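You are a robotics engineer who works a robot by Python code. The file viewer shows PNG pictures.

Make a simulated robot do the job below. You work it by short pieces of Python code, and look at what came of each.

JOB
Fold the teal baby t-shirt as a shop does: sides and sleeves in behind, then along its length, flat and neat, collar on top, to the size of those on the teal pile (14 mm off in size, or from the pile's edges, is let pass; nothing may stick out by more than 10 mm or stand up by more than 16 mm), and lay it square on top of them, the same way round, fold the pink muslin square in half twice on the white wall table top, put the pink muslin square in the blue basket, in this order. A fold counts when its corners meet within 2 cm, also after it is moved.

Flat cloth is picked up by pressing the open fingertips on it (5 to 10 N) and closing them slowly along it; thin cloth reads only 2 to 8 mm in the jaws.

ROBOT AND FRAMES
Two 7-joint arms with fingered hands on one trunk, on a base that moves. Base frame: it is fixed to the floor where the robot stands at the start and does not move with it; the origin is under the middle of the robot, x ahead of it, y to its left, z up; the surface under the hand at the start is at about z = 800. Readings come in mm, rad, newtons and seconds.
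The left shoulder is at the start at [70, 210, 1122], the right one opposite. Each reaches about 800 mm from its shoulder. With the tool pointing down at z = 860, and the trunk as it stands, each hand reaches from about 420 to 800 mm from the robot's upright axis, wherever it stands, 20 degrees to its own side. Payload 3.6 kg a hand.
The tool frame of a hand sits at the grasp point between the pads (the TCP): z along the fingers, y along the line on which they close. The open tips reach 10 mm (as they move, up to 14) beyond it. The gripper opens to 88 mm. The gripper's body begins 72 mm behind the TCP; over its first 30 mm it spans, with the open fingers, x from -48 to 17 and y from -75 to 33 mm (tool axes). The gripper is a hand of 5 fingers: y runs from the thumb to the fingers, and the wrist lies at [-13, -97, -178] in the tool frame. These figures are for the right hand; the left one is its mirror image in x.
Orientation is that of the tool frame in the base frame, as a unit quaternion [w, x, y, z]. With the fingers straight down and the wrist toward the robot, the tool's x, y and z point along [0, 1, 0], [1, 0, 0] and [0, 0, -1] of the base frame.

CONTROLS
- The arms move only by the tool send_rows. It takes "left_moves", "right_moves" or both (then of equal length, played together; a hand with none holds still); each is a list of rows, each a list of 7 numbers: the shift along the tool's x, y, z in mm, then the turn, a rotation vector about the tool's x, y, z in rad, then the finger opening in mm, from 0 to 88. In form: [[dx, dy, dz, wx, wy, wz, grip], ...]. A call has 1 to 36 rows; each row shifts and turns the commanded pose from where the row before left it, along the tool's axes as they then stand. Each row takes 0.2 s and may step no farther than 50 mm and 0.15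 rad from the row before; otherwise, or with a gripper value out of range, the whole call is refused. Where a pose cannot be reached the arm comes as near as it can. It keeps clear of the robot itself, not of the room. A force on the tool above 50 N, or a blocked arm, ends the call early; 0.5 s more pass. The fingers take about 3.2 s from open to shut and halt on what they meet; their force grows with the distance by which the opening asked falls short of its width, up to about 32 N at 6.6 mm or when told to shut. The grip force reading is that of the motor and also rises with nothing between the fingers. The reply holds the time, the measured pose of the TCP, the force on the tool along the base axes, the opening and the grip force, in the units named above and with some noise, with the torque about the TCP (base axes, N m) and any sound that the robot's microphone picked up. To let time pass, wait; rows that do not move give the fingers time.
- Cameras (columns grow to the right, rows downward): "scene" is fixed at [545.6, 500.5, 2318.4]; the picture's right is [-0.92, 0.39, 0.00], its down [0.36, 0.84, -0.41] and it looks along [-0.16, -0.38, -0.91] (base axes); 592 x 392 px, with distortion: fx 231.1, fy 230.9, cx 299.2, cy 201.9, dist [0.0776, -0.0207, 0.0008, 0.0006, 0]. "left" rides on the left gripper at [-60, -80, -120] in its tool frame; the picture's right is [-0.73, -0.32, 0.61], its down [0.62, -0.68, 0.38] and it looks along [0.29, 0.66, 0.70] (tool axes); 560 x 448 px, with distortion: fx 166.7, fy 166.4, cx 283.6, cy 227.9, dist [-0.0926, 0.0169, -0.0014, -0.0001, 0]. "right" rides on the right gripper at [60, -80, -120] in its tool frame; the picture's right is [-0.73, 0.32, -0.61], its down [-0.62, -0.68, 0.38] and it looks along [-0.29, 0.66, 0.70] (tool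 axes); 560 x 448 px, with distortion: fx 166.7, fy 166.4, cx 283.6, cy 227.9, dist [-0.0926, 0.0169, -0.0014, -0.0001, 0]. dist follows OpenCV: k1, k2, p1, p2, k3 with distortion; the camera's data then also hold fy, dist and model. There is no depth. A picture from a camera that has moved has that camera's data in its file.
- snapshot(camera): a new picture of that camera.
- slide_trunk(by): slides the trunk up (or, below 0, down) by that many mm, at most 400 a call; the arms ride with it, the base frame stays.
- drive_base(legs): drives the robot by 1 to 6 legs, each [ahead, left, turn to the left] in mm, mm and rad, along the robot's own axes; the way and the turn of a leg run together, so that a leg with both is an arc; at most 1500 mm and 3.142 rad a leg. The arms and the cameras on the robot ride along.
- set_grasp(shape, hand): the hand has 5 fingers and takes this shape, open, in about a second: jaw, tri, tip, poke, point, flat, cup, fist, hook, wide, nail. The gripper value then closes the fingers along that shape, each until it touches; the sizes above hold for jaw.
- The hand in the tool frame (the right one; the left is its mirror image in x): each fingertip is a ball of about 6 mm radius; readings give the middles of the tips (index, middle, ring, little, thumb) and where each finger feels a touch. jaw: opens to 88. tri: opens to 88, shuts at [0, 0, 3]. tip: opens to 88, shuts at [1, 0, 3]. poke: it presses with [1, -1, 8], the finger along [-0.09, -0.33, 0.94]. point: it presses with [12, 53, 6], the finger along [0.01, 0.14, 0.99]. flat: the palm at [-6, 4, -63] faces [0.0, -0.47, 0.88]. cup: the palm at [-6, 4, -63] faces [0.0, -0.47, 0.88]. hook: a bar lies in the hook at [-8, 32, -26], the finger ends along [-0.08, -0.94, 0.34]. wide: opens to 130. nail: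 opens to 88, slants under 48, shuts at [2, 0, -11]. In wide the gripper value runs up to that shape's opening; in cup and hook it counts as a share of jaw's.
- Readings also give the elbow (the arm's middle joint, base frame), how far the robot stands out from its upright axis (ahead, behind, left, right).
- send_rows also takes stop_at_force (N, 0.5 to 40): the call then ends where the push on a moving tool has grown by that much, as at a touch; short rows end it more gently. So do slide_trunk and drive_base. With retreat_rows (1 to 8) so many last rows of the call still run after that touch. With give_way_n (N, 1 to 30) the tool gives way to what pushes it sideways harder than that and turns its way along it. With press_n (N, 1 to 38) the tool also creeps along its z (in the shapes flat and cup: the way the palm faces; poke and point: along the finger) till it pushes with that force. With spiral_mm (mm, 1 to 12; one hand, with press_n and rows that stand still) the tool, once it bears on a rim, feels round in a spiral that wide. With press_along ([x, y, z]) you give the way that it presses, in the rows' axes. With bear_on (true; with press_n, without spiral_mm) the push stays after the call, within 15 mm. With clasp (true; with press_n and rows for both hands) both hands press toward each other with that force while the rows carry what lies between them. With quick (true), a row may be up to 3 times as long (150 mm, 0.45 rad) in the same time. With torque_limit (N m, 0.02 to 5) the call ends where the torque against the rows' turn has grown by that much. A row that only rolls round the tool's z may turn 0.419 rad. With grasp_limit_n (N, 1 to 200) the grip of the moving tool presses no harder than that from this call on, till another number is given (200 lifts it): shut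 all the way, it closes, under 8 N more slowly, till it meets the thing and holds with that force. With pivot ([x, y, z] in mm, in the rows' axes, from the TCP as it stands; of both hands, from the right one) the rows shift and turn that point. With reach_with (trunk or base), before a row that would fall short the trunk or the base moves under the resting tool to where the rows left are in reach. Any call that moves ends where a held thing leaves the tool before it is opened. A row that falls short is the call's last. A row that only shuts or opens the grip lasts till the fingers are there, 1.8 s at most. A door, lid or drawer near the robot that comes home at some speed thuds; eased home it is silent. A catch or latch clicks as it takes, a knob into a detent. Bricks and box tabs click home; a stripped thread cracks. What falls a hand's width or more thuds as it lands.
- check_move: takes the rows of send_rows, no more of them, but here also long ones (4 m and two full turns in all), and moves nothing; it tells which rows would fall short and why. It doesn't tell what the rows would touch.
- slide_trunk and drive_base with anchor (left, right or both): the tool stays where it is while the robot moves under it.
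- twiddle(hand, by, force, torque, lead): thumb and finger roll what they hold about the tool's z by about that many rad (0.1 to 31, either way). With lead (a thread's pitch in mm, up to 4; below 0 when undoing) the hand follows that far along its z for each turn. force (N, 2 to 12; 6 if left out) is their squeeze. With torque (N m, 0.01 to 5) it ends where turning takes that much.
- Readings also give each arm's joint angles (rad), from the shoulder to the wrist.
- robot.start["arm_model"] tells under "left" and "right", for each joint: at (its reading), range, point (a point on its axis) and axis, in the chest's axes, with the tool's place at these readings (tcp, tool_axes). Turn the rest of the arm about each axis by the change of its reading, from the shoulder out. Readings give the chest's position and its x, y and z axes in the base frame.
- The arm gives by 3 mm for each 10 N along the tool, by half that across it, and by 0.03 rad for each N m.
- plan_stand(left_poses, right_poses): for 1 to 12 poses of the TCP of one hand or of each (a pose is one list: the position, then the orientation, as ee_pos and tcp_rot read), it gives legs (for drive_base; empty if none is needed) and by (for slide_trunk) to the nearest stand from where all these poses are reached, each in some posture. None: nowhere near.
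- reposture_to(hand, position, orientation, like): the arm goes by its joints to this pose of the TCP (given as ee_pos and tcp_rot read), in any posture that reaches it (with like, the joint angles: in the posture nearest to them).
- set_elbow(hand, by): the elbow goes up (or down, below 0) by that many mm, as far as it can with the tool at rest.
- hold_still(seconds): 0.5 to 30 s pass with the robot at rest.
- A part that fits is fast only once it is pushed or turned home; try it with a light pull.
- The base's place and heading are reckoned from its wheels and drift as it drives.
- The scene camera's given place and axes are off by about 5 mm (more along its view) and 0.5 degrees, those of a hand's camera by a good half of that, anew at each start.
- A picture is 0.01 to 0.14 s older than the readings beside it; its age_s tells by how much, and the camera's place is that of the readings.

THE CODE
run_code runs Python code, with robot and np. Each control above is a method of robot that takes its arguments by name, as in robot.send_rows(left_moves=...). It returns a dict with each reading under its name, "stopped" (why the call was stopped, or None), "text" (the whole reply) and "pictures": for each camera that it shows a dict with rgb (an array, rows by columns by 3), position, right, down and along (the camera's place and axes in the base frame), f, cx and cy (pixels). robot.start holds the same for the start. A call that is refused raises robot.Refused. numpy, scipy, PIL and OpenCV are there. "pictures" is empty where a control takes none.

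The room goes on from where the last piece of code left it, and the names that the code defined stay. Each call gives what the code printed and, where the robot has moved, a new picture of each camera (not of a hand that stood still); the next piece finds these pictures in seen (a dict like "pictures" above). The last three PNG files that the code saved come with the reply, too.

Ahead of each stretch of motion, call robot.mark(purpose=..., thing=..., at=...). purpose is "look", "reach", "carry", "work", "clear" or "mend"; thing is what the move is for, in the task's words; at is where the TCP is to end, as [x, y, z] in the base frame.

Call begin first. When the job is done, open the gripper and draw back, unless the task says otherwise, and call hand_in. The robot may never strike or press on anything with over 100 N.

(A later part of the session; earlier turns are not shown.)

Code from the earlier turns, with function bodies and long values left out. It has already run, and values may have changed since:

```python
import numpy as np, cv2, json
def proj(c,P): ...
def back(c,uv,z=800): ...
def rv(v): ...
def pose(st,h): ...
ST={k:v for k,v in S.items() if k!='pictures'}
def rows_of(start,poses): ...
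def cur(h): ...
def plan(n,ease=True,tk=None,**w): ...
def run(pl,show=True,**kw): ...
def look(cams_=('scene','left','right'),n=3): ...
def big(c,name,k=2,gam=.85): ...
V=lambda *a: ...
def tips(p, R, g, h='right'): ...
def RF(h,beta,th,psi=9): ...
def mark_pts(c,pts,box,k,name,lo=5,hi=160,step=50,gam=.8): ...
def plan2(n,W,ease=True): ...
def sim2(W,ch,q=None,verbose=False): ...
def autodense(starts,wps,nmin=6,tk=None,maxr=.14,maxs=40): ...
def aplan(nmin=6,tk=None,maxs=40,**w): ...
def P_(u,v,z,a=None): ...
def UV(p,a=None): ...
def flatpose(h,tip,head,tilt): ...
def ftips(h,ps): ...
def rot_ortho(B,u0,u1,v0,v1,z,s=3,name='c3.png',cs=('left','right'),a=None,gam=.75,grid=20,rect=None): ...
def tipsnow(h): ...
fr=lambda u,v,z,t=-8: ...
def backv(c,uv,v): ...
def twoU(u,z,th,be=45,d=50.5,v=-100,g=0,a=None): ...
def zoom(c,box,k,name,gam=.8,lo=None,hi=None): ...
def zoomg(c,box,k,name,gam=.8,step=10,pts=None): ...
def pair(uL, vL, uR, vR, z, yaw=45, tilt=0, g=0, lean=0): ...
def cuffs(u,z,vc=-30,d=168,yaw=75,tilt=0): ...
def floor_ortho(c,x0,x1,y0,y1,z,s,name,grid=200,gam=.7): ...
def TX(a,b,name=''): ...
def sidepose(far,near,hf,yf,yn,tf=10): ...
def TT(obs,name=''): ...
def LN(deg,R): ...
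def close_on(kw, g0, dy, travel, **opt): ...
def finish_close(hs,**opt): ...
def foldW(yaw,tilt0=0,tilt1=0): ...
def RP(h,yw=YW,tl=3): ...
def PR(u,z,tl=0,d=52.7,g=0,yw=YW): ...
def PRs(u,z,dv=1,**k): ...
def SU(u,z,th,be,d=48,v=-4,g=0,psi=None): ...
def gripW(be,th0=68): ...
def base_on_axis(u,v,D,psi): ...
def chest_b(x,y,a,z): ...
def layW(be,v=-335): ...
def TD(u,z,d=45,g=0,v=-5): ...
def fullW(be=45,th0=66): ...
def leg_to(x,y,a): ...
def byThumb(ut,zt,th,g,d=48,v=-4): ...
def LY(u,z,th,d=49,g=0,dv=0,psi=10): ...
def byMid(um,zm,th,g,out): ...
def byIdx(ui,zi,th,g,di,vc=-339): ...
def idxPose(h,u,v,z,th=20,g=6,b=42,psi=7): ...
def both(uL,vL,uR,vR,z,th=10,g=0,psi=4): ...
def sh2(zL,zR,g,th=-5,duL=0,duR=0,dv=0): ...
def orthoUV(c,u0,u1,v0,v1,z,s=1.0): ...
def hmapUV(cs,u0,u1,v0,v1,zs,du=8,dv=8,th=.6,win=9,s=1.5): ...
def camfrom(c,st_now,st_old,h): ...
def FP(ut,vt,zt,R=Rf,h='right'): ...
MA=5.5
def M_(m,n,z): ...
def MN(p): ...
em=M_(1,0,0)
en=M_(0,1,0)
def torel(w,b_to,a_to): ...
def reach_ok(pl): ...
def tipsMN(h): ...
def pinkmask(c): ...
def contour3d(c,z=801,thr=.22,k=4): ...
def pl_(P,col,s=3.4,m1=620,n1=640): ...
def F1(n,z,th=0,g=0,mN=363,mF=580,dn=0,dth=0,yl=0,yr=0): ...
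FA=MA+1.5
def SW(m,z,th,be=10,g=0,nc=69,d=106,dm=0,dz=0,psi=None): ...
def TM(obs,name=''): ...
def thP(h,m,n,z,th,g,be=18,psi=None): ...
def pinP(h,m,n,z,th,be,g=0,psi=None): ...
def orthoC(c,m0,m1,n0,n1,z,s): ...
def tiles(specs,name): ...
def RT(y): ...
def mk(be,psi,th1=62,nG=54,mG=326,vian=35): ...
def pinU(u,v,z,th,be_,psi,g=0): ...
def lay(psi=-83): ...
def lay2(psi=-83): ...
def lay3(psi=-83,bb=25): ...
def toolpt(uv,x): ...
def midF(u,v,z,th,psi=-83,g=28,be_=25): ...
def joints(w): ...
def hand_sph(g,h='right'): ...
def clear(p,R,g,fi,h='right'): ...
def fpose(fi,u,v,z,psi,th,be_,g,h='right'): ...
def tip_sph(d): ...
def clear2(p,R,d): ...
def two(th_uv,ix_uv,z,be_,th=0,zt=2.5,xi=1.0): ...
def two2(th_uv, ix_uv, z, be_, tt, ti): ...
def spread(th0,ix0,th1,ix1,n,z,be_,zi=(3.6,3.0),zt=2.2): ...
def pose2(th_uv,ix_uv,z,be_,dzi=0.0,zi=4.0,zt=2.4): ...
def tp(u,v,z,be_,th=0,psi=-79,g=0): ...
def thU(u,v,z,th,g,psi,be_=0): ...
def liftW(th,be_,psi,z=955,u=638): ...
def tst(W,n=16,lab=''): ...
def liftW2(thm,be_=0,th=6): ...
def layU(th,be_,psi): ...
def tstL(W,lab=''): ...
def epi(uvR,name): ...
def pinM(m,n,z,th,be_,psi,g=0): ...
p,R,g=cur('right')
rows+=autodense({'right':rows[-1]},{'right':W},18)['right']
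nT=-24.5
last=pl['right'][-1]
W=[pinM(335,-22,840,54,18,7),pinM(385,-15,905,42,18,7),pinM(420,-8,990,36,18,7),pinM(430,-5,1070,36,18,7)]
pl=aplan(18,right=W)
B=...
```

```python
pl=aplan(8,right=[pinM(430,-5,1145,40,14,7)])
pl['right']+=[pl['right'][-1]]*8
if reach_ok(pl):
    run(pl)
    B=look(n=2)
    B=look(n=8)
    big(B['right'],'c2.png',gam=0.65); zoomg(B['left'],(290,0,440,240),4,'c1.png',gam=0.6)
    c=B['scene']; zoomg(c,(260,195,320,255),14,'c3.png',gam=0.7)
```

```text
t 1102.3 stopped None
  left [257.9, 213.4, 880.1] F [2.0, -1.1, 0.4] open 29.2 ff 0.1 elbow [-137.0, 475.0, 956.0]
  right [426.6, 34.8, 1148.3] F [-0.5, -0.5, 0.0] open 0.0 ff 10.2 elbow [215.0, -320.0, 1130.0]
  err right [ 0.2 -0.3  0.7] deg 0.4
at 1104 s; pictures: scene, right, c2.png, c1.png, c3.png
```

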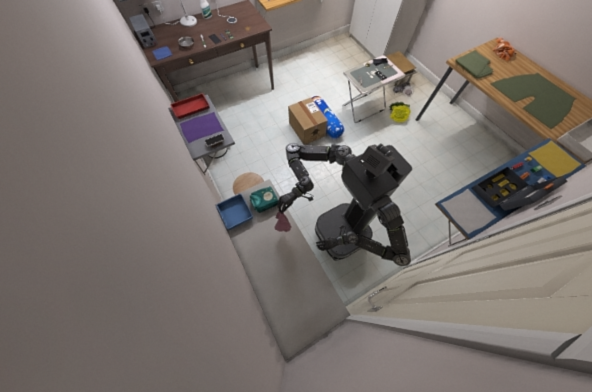

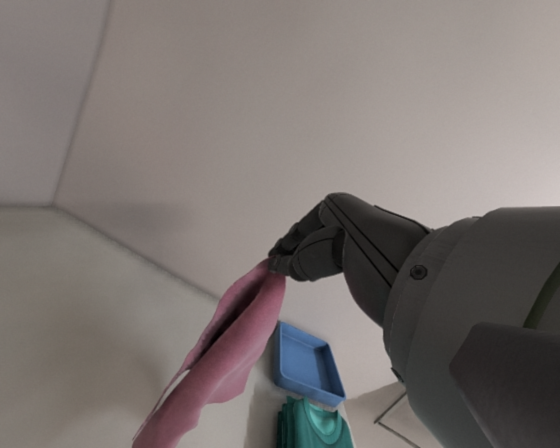

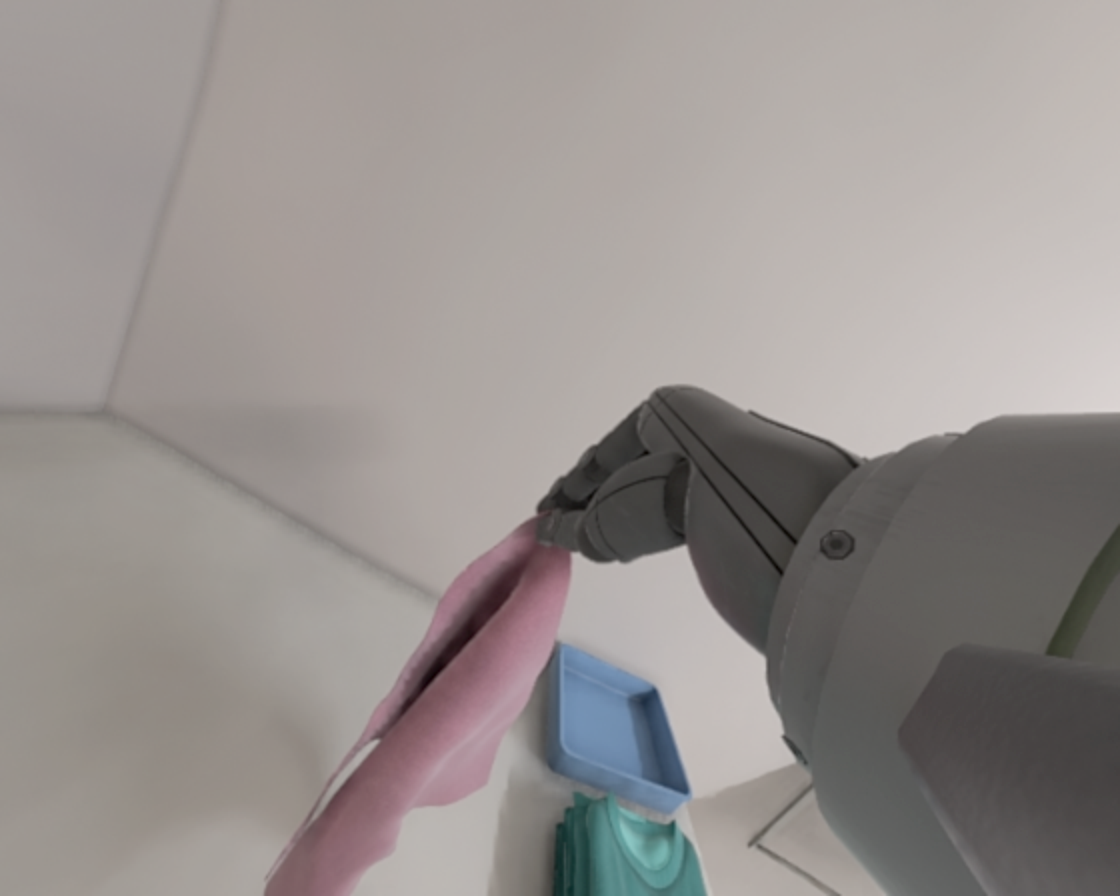

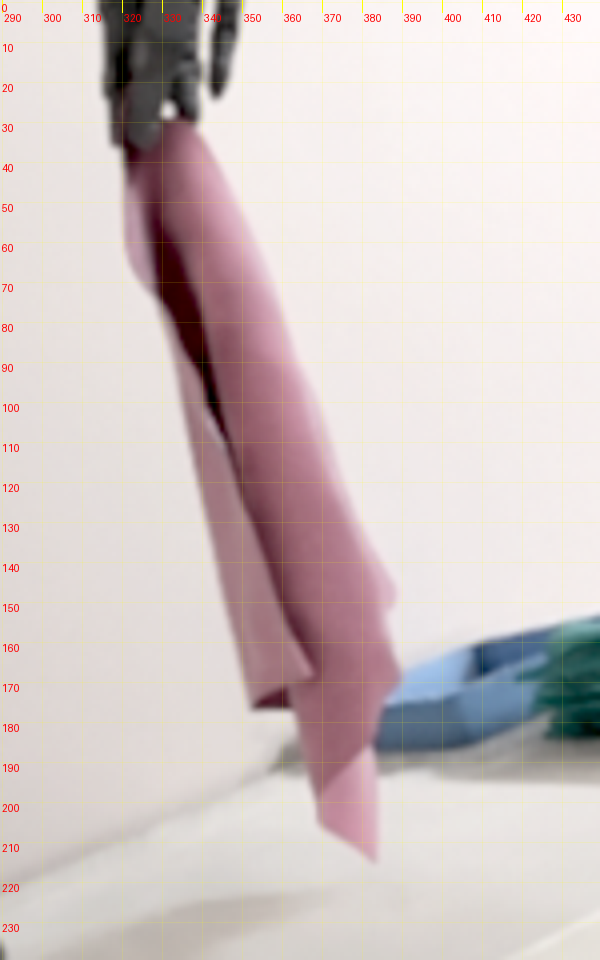

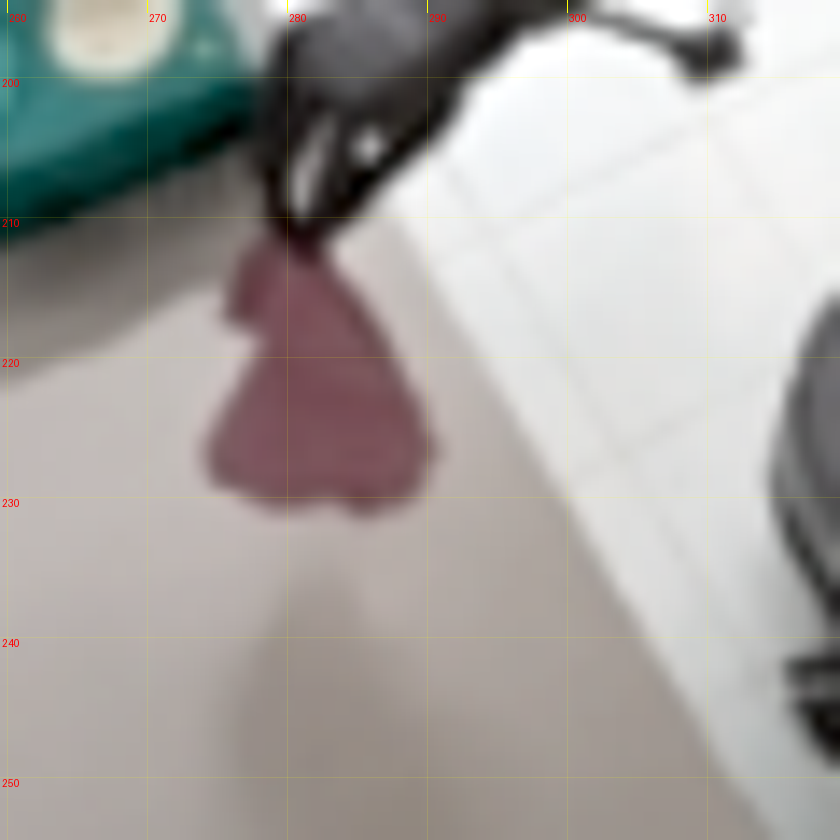

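```python
B0=B
B=look(n=10)
L,Rr,S=B['left'],B['right'],B['scene']
print(np.abs(L['rgb'].astype(float)-B0['left']['rgb'])[20:220,310:400].max(),np.abs(L['rgb'].astype(float)-B0['left']['rgb'])[20:220,310:400].mean())
zoomg(L,(325,100,405,220),8,'c1.png',gam=0.55,step=5)
zoomg(Rr,(120,245,300,448),5,'c2.png',gam=0.5)
print(MN(L['position']),MN(Rr['position']))
for nm,uv in (('corner',(367.5,168.5)),('fold',(352,176)),('tip',(383.5,215))):
    o=L['position']; a=back(L,np.array(uv,float),850).reshape(3); d=(a-o)/np.linalg.norm(a-o)
    print(nm,[(np.round(MN(o+d*s)).tolist(),np.round(proj(Rr,o+d*s)).tolist(),np.round(proj(S,o+d*s),1).tolist()) for s in (260,285,310,335,360,385)])
```

```text
3.0 0.5355925925925926
[134.1 178.1 940. ] [ 282.7   19.1 1197.8]
corner [([355.0, 43.0, 918.0], [31.0, 545.0], [297.7, 227.6]), ([376.0, 30.0, 916.0], [110.0, 464.0], [293.8, 227.5]), ([398.0, 17.0, 914.0], [148.0, 429.0], [289.9, 227.4]), ([419.0, 4.0, 911.0], [172.0, 409.0], [286.0, 227.3]), ([440.0, -9.0, 909.0], [190.0, 395.0], [282.1, 227.2]), ([461.0, -22.0, 907.0], [205.0, 383.0], [278.2, 227.1])]
fold [([366.0, 62.0, 915.0], [39.0, 492.0], [297.7, 231.0]), ([388.0, 51.0, 913.0], [105.0, 434.0], [293.7, 231.3]), ([410.0, 40.0, 911.0], [138.0, 407.0], [289.8, 231.5]), ([432.0, 29.0, 908.0], [161.0, 390.0], [285.9, 231.7]), ([455.0, 18.0, 906.0], [178.0, 377.0], [282.0, 231.9]), ([477.0, 6.0, 904.0], [192.0, 367.0], [278.0, 232.1])]
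tip [([341.0, 48.0, 852.0], [-10000.0, -10000.0], [299.8, 230.4]), ([361.0, 35.0, 844.0], [-9.0, 631.0], [296.2, 230.6]), ([381.0, 22.0, 835.0], [81.0, 527.0], [292.7, 230.7]), ([401.0, 10.0, 827.0], [124.0, 480.0], [289.2, 230.8]), ([421.0, -3.0, 819.0], [150.0, 453.0], [285.8, 231.0]), ([441.0, -15.0, 810.0], [169.0, 436.0], [282.3, 231.1])]
at 1104 s; pictures: c1.png, c2.png
```

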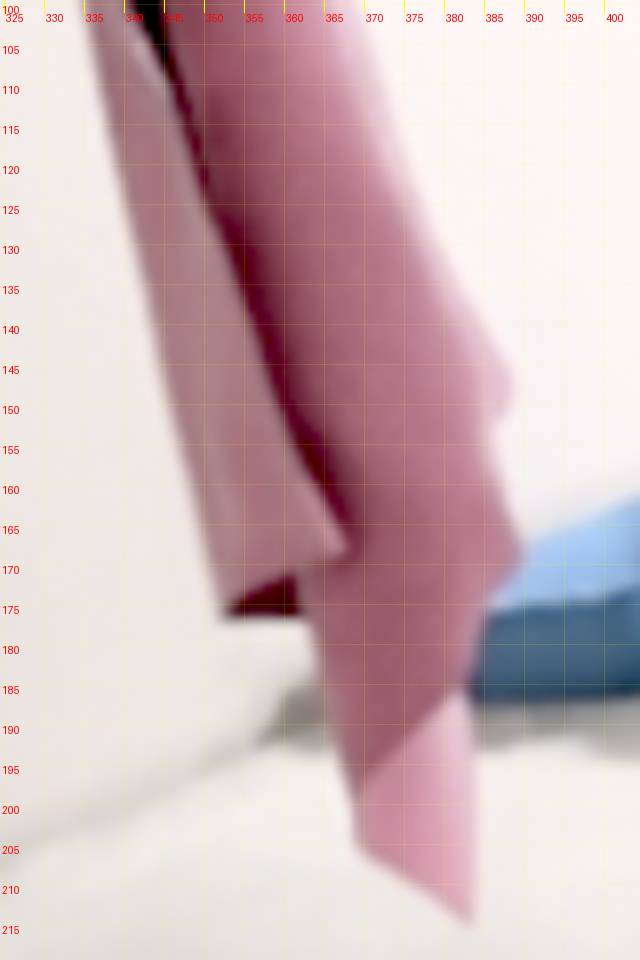

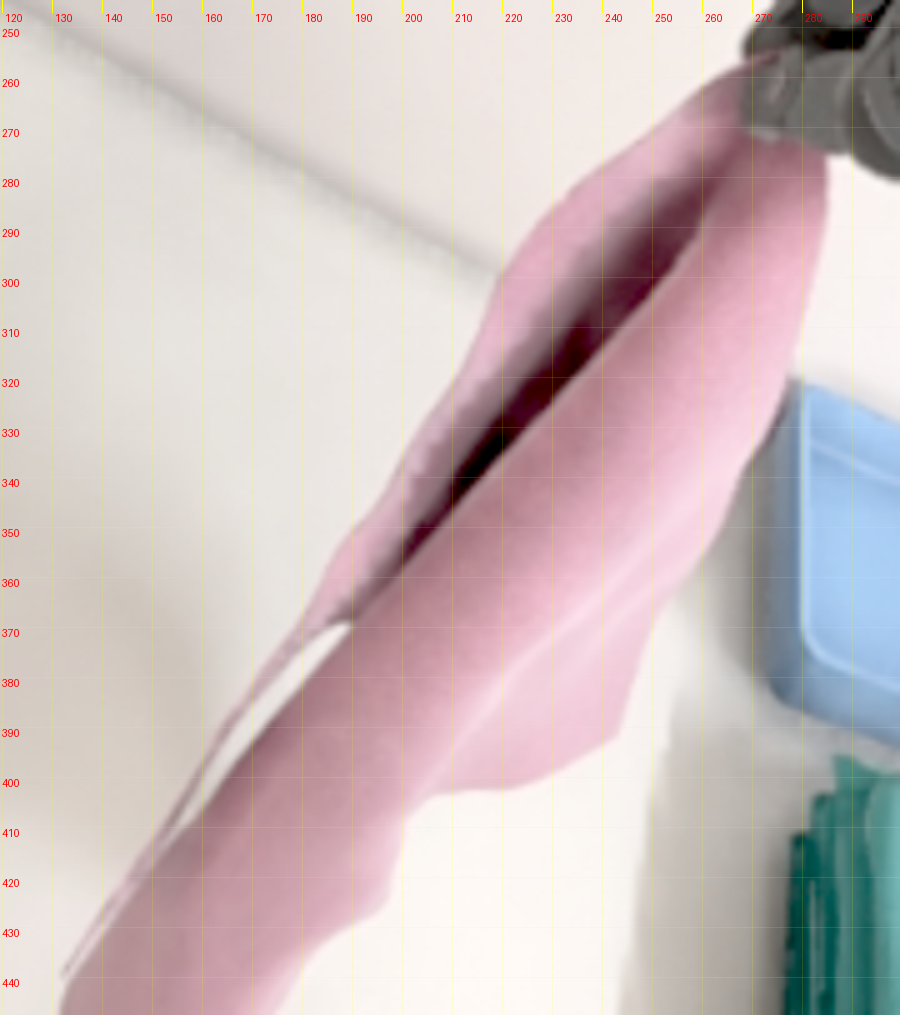

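```python
import linecache
B=look()
for h in ['left','right']:
    print(h,MN(pose(ST,h)[0]).round(1),tipsMN(h),MN(B[h]['position']).round(0),ST[h+'_opening'])
zoomg(B['left'],(280,20,480,260),4,'c1.png')
zoomg(B['right'],(0,248,300,448),3,'c2.png')
zoomg(B['scene'],(250,40,430,200),5,'c3.png')
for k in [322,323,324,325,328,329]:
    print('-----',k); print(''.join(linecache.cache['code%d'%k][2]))
```

```text
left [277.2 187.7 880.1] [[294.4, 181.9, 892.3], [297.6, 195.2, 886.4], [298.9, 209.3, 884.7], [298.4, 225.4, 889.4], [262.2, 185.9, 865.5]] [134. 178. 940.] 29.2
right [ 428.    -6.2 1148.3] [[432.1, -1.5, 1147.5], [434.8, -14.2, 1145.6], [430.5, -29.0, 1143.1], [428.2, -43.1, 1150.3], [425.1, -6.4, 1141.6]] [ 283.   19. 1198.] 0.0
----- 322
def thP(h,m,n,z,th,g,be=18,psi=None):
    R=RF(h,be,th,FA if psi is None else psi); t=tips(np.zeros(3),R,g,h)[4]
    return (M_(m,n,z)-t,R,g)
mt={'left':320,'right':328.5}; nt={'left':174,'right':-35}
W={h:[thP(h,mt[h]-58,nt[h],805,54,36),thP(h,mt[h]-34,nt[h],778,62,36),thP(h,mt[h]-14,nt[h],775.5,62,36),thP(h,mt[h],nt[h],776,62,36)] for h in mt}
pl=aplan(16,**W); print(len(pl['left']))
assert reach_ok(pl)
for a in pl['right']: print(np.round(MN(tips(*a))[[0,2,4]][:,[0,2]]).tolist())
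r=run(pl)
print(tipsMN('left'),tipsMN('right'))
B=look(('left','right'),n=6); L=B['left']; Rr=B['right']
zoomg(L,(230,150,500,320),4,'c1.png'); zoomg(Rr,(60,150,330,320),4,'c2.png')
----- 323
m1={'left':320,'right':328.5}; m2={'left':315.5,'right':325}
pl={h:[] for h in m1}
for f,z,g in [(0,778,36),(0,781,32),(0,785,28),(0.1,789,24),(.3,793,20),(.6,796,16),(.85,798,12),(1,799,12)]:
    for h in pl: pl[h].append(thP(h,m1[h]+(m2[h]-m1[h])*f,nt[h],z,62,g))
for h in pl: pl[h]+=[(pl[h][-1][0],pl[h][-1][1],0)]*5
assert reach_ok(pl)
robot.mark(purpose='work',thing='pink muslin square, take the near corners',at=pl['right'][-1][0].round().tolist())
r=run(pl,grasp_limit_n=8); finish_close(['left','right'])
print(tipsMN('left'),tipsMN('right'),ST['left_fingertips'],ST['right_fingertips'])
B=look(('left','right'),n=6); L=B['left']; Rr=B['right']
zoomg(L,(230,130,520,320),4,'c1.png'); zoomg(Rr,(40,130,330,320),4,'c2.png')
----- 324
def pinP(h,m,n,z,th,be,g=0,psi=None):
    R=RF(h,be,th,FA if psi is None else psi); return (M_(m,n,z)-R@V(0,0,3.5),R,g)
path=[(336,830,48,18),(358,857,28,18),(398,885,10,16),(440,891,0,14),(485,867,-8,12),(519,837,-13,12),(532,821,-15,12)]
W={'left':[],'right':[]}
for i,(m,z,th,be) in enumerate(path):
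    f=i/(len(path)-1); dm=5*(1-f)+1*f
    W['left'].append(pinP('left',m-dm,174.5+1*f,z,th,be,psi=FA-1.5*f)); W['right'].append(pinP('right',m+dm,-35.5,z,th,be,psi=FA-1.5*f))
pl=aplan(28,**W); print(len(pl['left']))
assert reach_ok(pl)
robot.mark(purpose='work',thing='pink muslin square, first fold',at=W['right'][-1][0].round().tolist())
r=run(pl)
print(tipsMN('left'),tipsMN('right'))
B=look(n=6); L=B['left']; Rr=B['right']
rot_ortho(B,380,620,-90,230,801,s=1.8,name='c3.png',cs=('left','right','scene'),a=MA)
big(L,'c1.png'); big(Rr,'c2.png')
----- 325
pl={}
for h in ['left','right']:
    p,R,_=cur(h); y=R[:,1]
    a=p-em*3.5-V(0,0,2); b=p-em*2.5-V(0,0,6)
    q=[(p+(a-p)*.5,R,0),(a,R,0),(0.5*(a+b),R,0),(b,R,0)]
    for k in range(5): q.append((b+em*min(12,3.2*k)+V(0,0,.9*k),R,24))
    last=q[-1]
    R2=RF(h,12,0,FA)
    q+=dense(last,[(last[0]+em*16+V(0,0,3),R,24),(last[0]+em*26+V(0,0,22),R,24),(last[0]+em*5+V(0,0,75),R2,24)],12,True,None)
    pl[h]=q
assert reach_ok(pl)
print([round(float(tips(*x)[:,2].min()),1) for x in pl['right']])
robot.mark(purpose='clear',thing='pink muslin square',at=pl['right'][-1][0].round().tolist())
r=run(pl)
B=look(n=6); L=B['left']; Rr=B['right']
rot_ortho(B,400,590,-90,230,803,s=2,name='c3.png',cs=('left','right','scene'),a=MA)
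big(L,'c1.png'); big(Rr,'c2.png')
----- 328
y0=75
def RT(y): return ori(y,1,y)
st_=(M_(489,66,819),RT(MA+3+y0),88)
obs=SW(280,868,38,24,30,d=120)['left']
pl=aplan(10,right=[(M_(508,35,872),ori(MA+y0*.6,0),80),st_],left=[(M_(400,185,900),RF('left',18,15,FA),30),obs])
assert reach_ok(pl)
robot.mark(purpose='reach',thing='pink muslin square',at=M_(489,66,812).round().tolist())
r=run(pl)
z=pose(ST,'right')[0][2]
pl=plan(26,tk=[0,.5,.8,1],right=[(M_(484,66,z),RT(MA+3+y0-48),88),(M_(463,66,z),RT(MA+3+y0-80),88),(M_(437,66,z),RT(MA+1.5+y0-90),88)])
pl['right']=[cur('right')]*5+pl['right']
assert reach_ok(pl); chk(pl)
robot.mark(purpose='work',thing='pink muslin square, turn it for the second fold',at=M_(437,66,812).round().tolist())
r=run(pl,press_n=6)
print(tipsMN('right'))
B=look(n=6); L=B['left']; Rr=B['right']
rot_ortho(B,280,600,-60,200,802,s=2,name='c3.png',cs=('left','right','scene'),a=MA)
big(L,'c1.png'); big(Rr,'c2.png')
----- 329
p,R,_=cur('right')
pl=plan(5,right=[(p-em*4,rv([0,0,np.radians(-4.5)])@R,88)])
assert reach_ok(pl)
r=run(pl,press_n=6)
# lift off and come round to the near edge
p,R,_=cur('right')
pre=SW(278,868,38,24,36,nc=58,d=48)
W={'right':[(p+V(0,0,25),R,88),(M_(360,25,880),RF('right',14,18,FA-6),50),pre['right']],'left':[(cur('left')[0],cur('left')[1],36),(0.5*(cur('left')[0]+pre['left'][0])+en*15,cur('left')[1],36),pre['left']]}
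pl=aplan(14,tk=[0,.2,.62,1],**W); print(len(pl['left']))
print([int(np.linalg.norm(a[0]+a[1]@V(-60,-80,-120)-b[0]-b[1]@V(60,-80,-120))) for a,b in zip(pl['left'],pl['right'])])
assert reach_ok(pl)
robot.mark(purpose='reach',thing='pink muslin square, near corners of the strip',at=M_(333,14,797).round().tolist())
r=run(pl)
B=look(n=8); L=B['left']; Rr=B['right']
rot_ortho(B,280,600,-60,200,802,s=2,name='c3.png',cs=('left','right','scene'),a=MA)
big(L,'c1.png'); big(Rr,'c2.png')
at 1104 s; pictures: c1.png, c2.png, c3.png
```

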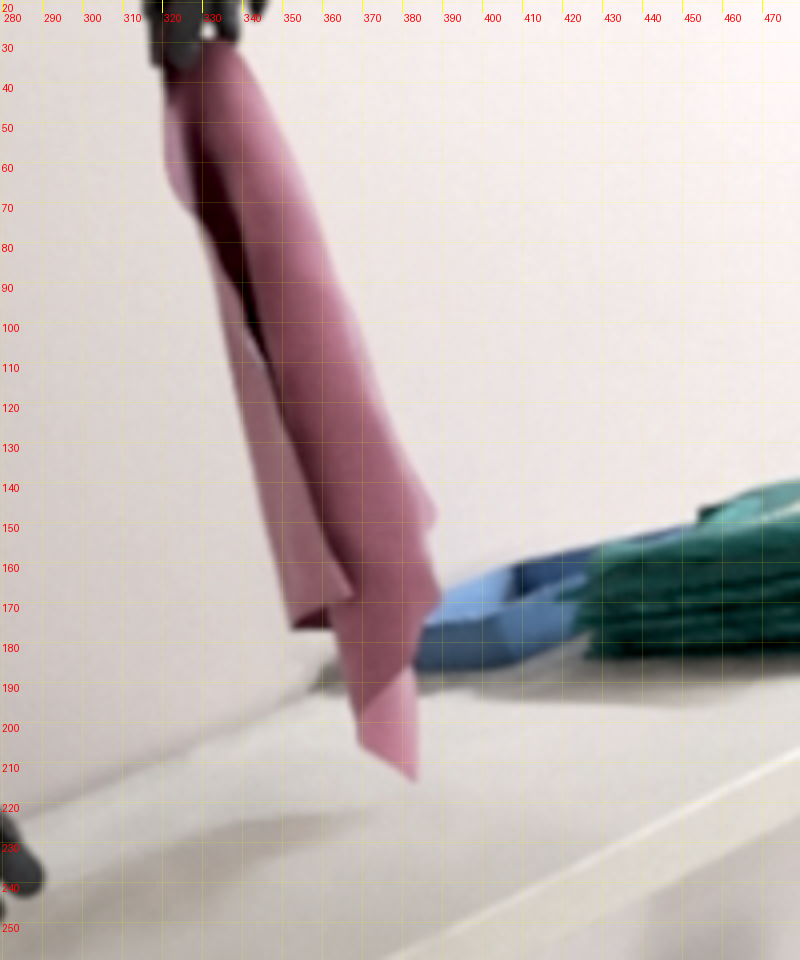

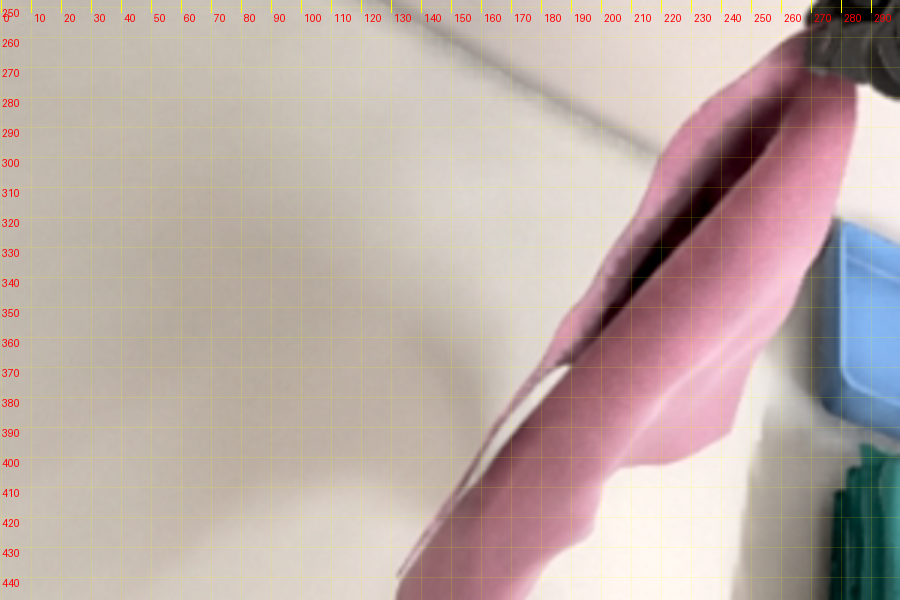

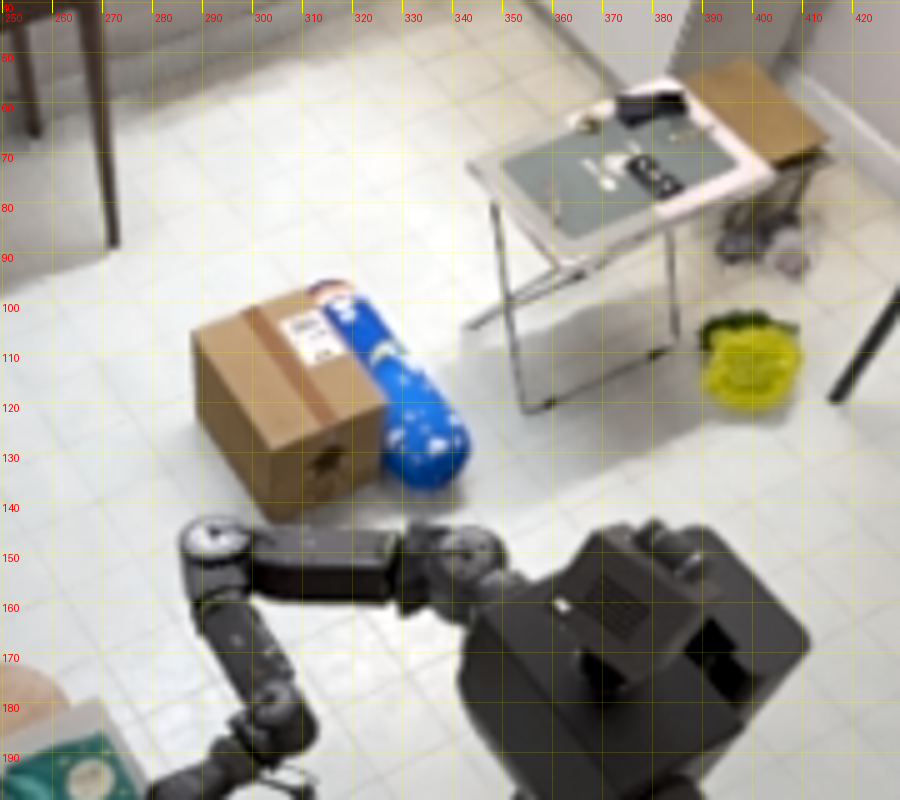

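```python
L=B['left'];Rr=B['right']
pB=TM([(L,(367.5,168.5)),(Rr,(131,440))],'B')
def HS(roll,yaw,th=62,be=18):
    return rv([0,0,np.radians(MA+yaw)])@rv([-np.radians(roll),0,0])@RF('left',be,th,0)
def tstl(W,n=12,lab='',h='left'):
    pl=aplan(n,**{h:W})[h]; rows=rows_of(cur(h),pl)
    t=robot.check_move(**{h+'_moves':rows[:36]})['text']
    print(lab,len(rows),'OK' if 'every row is in reach' in t else t[:260])
for roll,yaw,be in [(90,0,0),(90,-10,0),(80,-10,0),(70,-10,0),(80,-10,-15),(80,-20,-15),(80,0,15),(60,-15,0)]:
    R=HS(roll,yaw,62,be)
    print(roll,yaw,be,'x',MN(R[:,0]).round(2),'y',MN(R[:,1]).round(2),'z',MN(R[:,2]).round(2))
    t=tips(np.zeros(3),R,30,'left')[4]
    p=M_(398,13,928)-t
    print('  tips',MN(tips(p,R,30,'left')).round(0).tolist(),'wrist',MN(p+R@V(13,-97,-178)).round(0),'cam',MN(p+R@V(-60,-80,-120)).round(0))
    tstl([(p-em*50+en*10,R,30),(p,R,30)])
print(ST['left_joints'] if 'left_joints' in ST else [k for k in ST])
```

```text
B [387.5  25.  915. ] [[-1.0, 0.2], [0.2, 2.1]]
90 0 0 x [ 0.  0. -1.] y [0.5 0.9 0. ] z [ 0.9 -0.5 -0. ]
  tips [[420.0, 50.0, 932.0], [420.0, 50.0, 919.0], [418.0, 52.0, 906.0], [408.0, 58.0, 892.0], [398.0, 13.0, 928.0]] wrist [204.  31. 915.] cam [263.  19. 988.]
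 20 OK
90 -10 0 x [ 0.  0. -1.] y [0.6 0.8 0. ] z [ 0.8 -0.6 -0. ]
  tips [[426.0, 46.0, 932.0], [426.0, 46.0, 919.0], [424.0, 48.0, 906.0], [416.0, 56.0, 892.0], [398.0, 13.0, 928.0]] wrist [210.  64. 915.] cam [266.  42. 988.]
 19 OK
80 -10 0 x [ 0.   0.2 -1. ] y [0.6 0.8 0.1] z [ 0.8 -0.6 -0.1]
  tips [[426.0, 44.0, 939.0], [426.0, 47.0, 926.0], [425.0, 51.0, 913.0], [417.0, 61.0, 901.0], [398.0, 13.0, 928.0]] wrist [211.  66. 918.] cam [265.  32. 988.]
 17 OK
70 -10 0 x [ 0.1  0.3 -0.9] y [0.6 0.7 0.3] z [ 0.8 -0.6 -0.2]
  tips [[425.0, 42.0, 945.0], [426.0, 46.0, 933.0], [425.0, 53.0, 920.0], [418.0, 65.0, 910.0], [398.0, 13.0, 928.0]] wrist [211.  68. 922.] cam [263.  22. 986.]
 14 OK
80 -10 -15 x [-0.2  0.3 -0.9] y [0.6 0.8 0.1] z [ 0.8 -0.5 -0.3]
  tips [[427.0, 44.0, 938.0], [424.0, 48.0, 926.0], [420.0, 55.0, 914.0], [410.0, 66.0, 906.0], [398.0, 13.0, 928.0]] wrist [211.  57. 964.] cam [ 279.   15. 1015.]
 15 OK
80 -20 -15 x [-0.1  0.3 -0.9] y [0.7 0.7 0.1] z [ 0.7 -0.7 -0.3]
  tips [[432.0, 38.0, 938.0], [430.0, 43.0, 926.0], [427.0, 50.0, 914.0], [419.0, 63.0, 906.0], [398.0, 13.0, 928.0]] wrist [222.  88. 964.] cam [ 281.   35. 1015.]
 14 OK
80 0 15 x [ 0.2  0.1 -1. ] y [0.5 0.9 0.1] z [ 0.8 -0.5  0.2]
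  tips [[419.0, 49.0, 939.0], [422.0, 50.0, 927.0], [423.0, 53.0, 913.0], [417.0, 60.0, 898.0], [398.0, 13.0, 928.0]] wrist [213.  37. 872.] cam [253.  19. 956.]
 20 left hand would fall short: row 15, 16, 17, 18, 20 (row 15: joint 7 at its end (1 is at the shoulder); short by 11.0 mm and 0.087 rad; another posture of the arm reaches the last pose; with reach_with the robot looks for a place from which the rows are in reac
60 -15 0 x [ 0.1  0.5 -0.9] y [0.7 0.6 0.4] z [ 0.8 -0.6 -0.2]
  tips [[427.0, 36.0, 950.0], [428.0, 43.0, 939.0], [429.0, 52.0, 928.0], [423.0, 66.0, 920.0], [398.0, 13.0, 928.0]] wrist [217.  85. 926.] cam [262.  24. 983.]
 12 OK
['stopped', 'text', 't', 'left_ee_pos', 'left_tcp_rot', 'left_contact_force', 'left_ft_torque', 'left_opening', 'left_finger_force', 'left_shape', 'left_fingertips', 'left_joint angles', 'left_elbow', 'right_ee_pos', 'right_tcp_rot', 'right_contact_force', 'right_ft_torque', 'right_opening', 'right_finger_force', 'right_shape', 'right_fingertips', 'right_joint angles', 'right_elbow', 'trunk travel left (down, up)', 'robot x, y, heading', 'stands out', 'chest position', 'chest axes', 'arm_model', "left joints allow a turn about the tool's z of", "right joints allow a turn about the tool's z of", 'left_mean force', 'right_mean force', 'left_still pressing with', 'right_still pressing with', 'stopped in row 5 (left hand)', 'right hand out of reach, approached as far as the arm can', 'left hand out of reach, approached as far as the arm can', 'stopped in row 4 (right hand)', 'right_touch', 'left_touch', 'stopped in row 13 (left hand)', 'stopped in row 5 (right hand)', 'stopped in row 14 (left hand)']
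at 1104 s; pictures: scene
```

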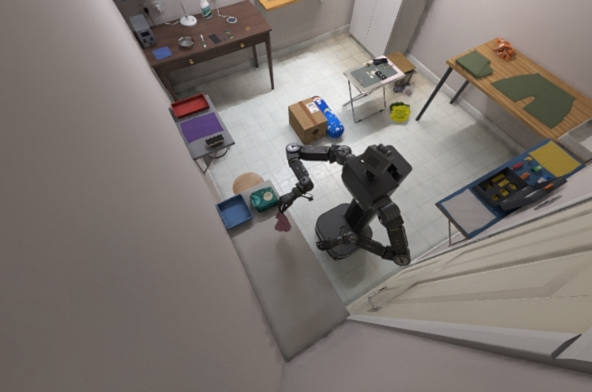

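```python
RH=HS(76,-10,62,-4)
def thL(m,n,z,g,R=RH): return (M_(m,n,z)-tips(np.zeros(3),R,g,'left')[4],R,g)
pre=thL(366,18,928,26)
pl=aplan(14,left=[pre]); assert reach_ok(pl)
print([MN(a[0]).round().tolist() for a in pl['left']][::3])
robot.mark(purpose='mend',thing='pink muslin square, take its second corner',at=pre[0].round().tolist())
r=run(pl)
print(tipsMN('left'),MN(ST['left_elbow']).round())
B=look(('left','right'),n=6); L=B['left']; Rr=B['right']
big(L,'c1.png'); zoomg(Rr,(0,248,300,448),3,'c2.png')
```

```text
[[279.0, 185.0, 881.0], [294.0, 162.0, 889.0], [327.0, 111.0, 906.0], [360.0, 60.0, 924.0], [375.0, 37.0, 932.0]]
t 1107.0 stopped None
  left [371.9, 69.2, 932.7] F [3.7, -2.5, -0.4] open 26.5 ff 0.0 elbow [-61.0, 255.0, 867.0]
  right [426.8, 33.7, 1148.2] F [-0.7, -0.1, 0.3] open 0.0 ff 10.5 elbow [215.0, -320.0, 1131.0]
  err left [-0.  -1.   0.1] deg 0.3
[[390.8, 44.2, 940.8], [390.8, 48.4, 928.0], [387.5, 54.4, 914.3], [382.1, 65.0, 904.7], [367.5, 16.5, 927.9]] [-36. 260. 867.]
at 1107 s; pictures: scene, left, c1.png, c2.png
```

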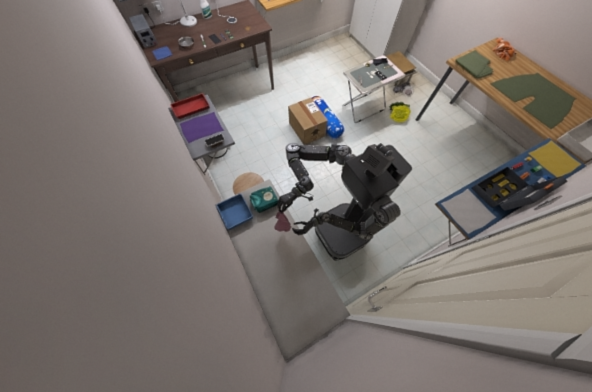

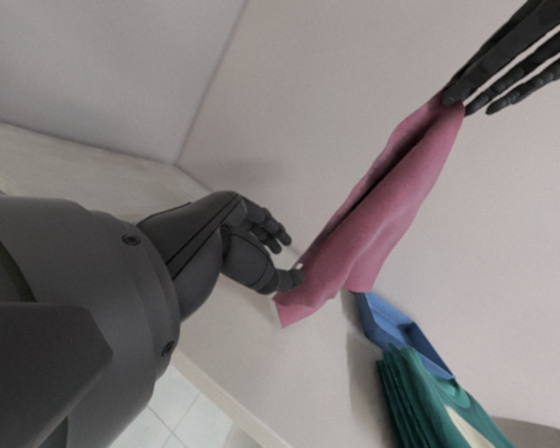

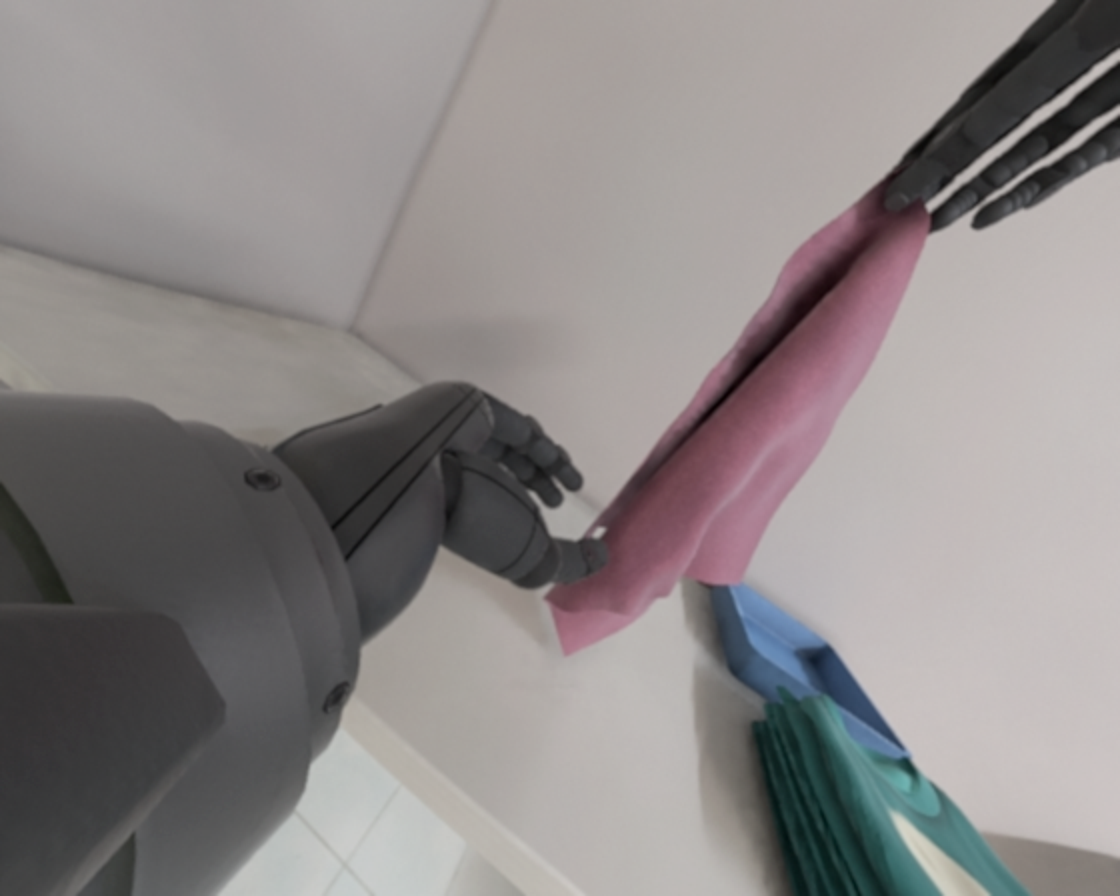

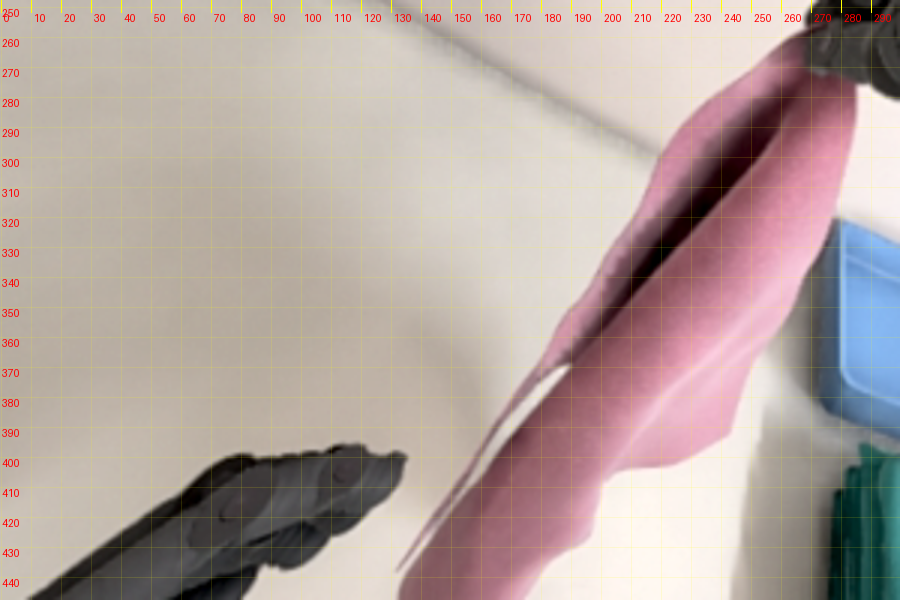

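```python
pts=[pB,M_(398,16,928),M_(403,25,928),M_(440,25,907)]+list(pose(ST,'left')[0]+np.array(ST['left_fingertips'])[[0,4]]@pose(ST,'left')[1].T)
zoomg(L,(260,215,350,305),10,'c1.png',pts=pts,step=5)
zoomg(Rr,(105,370,195,448),10,'c2.png',pts=pts,step=5)
print(MN(L['position']))
```

```text
[233.6  23.8 992.3]
at 1107 s; pictures: c1.png, c2.png
```

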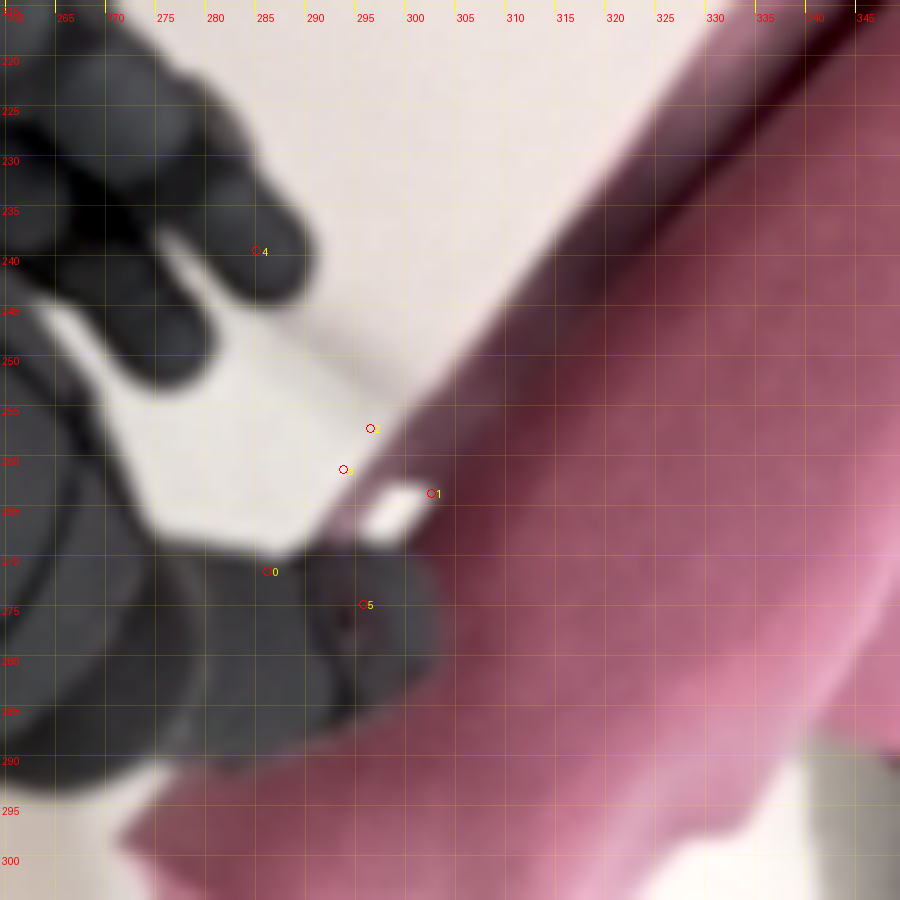

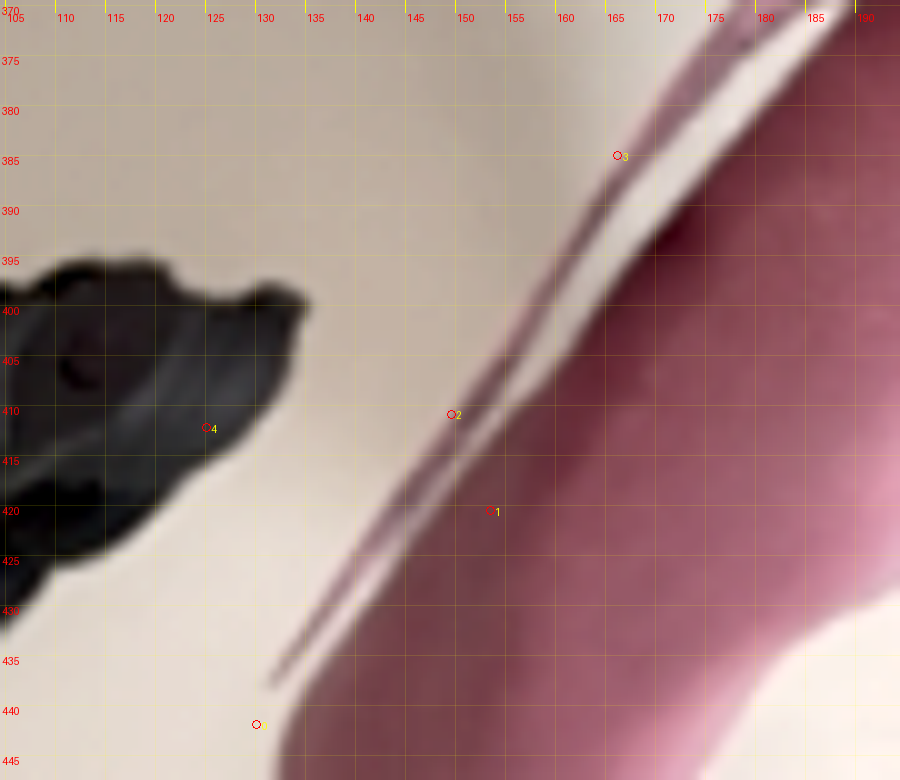

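```python
W=[thL(378,14.5,927,26),thL(390,12.5,927,26),thL(399,12,927,26)]
pl=plan(7,left=W)
assert reach_ok(pl)
r=run(pl)
print(tipsMN('left'))
B=look(('left','right'),n=6); L=B['left']; Rr=B['right']
pts=list(pose(ST,'left')[0]+np.array(ST['left_fingertips'])[[0,4]]@pose(ST,'left')[1].T)
zoomg(L,(245,200,365,320),8,'c1.png',pts=pts,step=10)
zoomg(Rr,(105,350,215,448),9,'c2.png',pts=pts,step=10)
```

```text
t 1108.7 stopped None
  left [405.2, 67.4, 931.3] F [3.6, -2.5, -0.1] open 26.5 ff 0.1 elbow [-25.0, 259.0, 872.0]
  right [426.8, 33.7, 1148.3] F [-0.3, -0.2, 0.3] open 0.0 ff 10.3 elbow [215.0, -320.0, 1131.0]
  err left [-0.2  0.1 -0.3] deg 0.4
[[423.9, 39.3, 939.2], [423.8, 43.3, 926.3], [420.4, 49.2, 912.7], [415.0, 59.8, 903.0], [400.4, 11.5, 926.8]]
at 1109 s; pictures: scene, left, c1.png, c2.png
```

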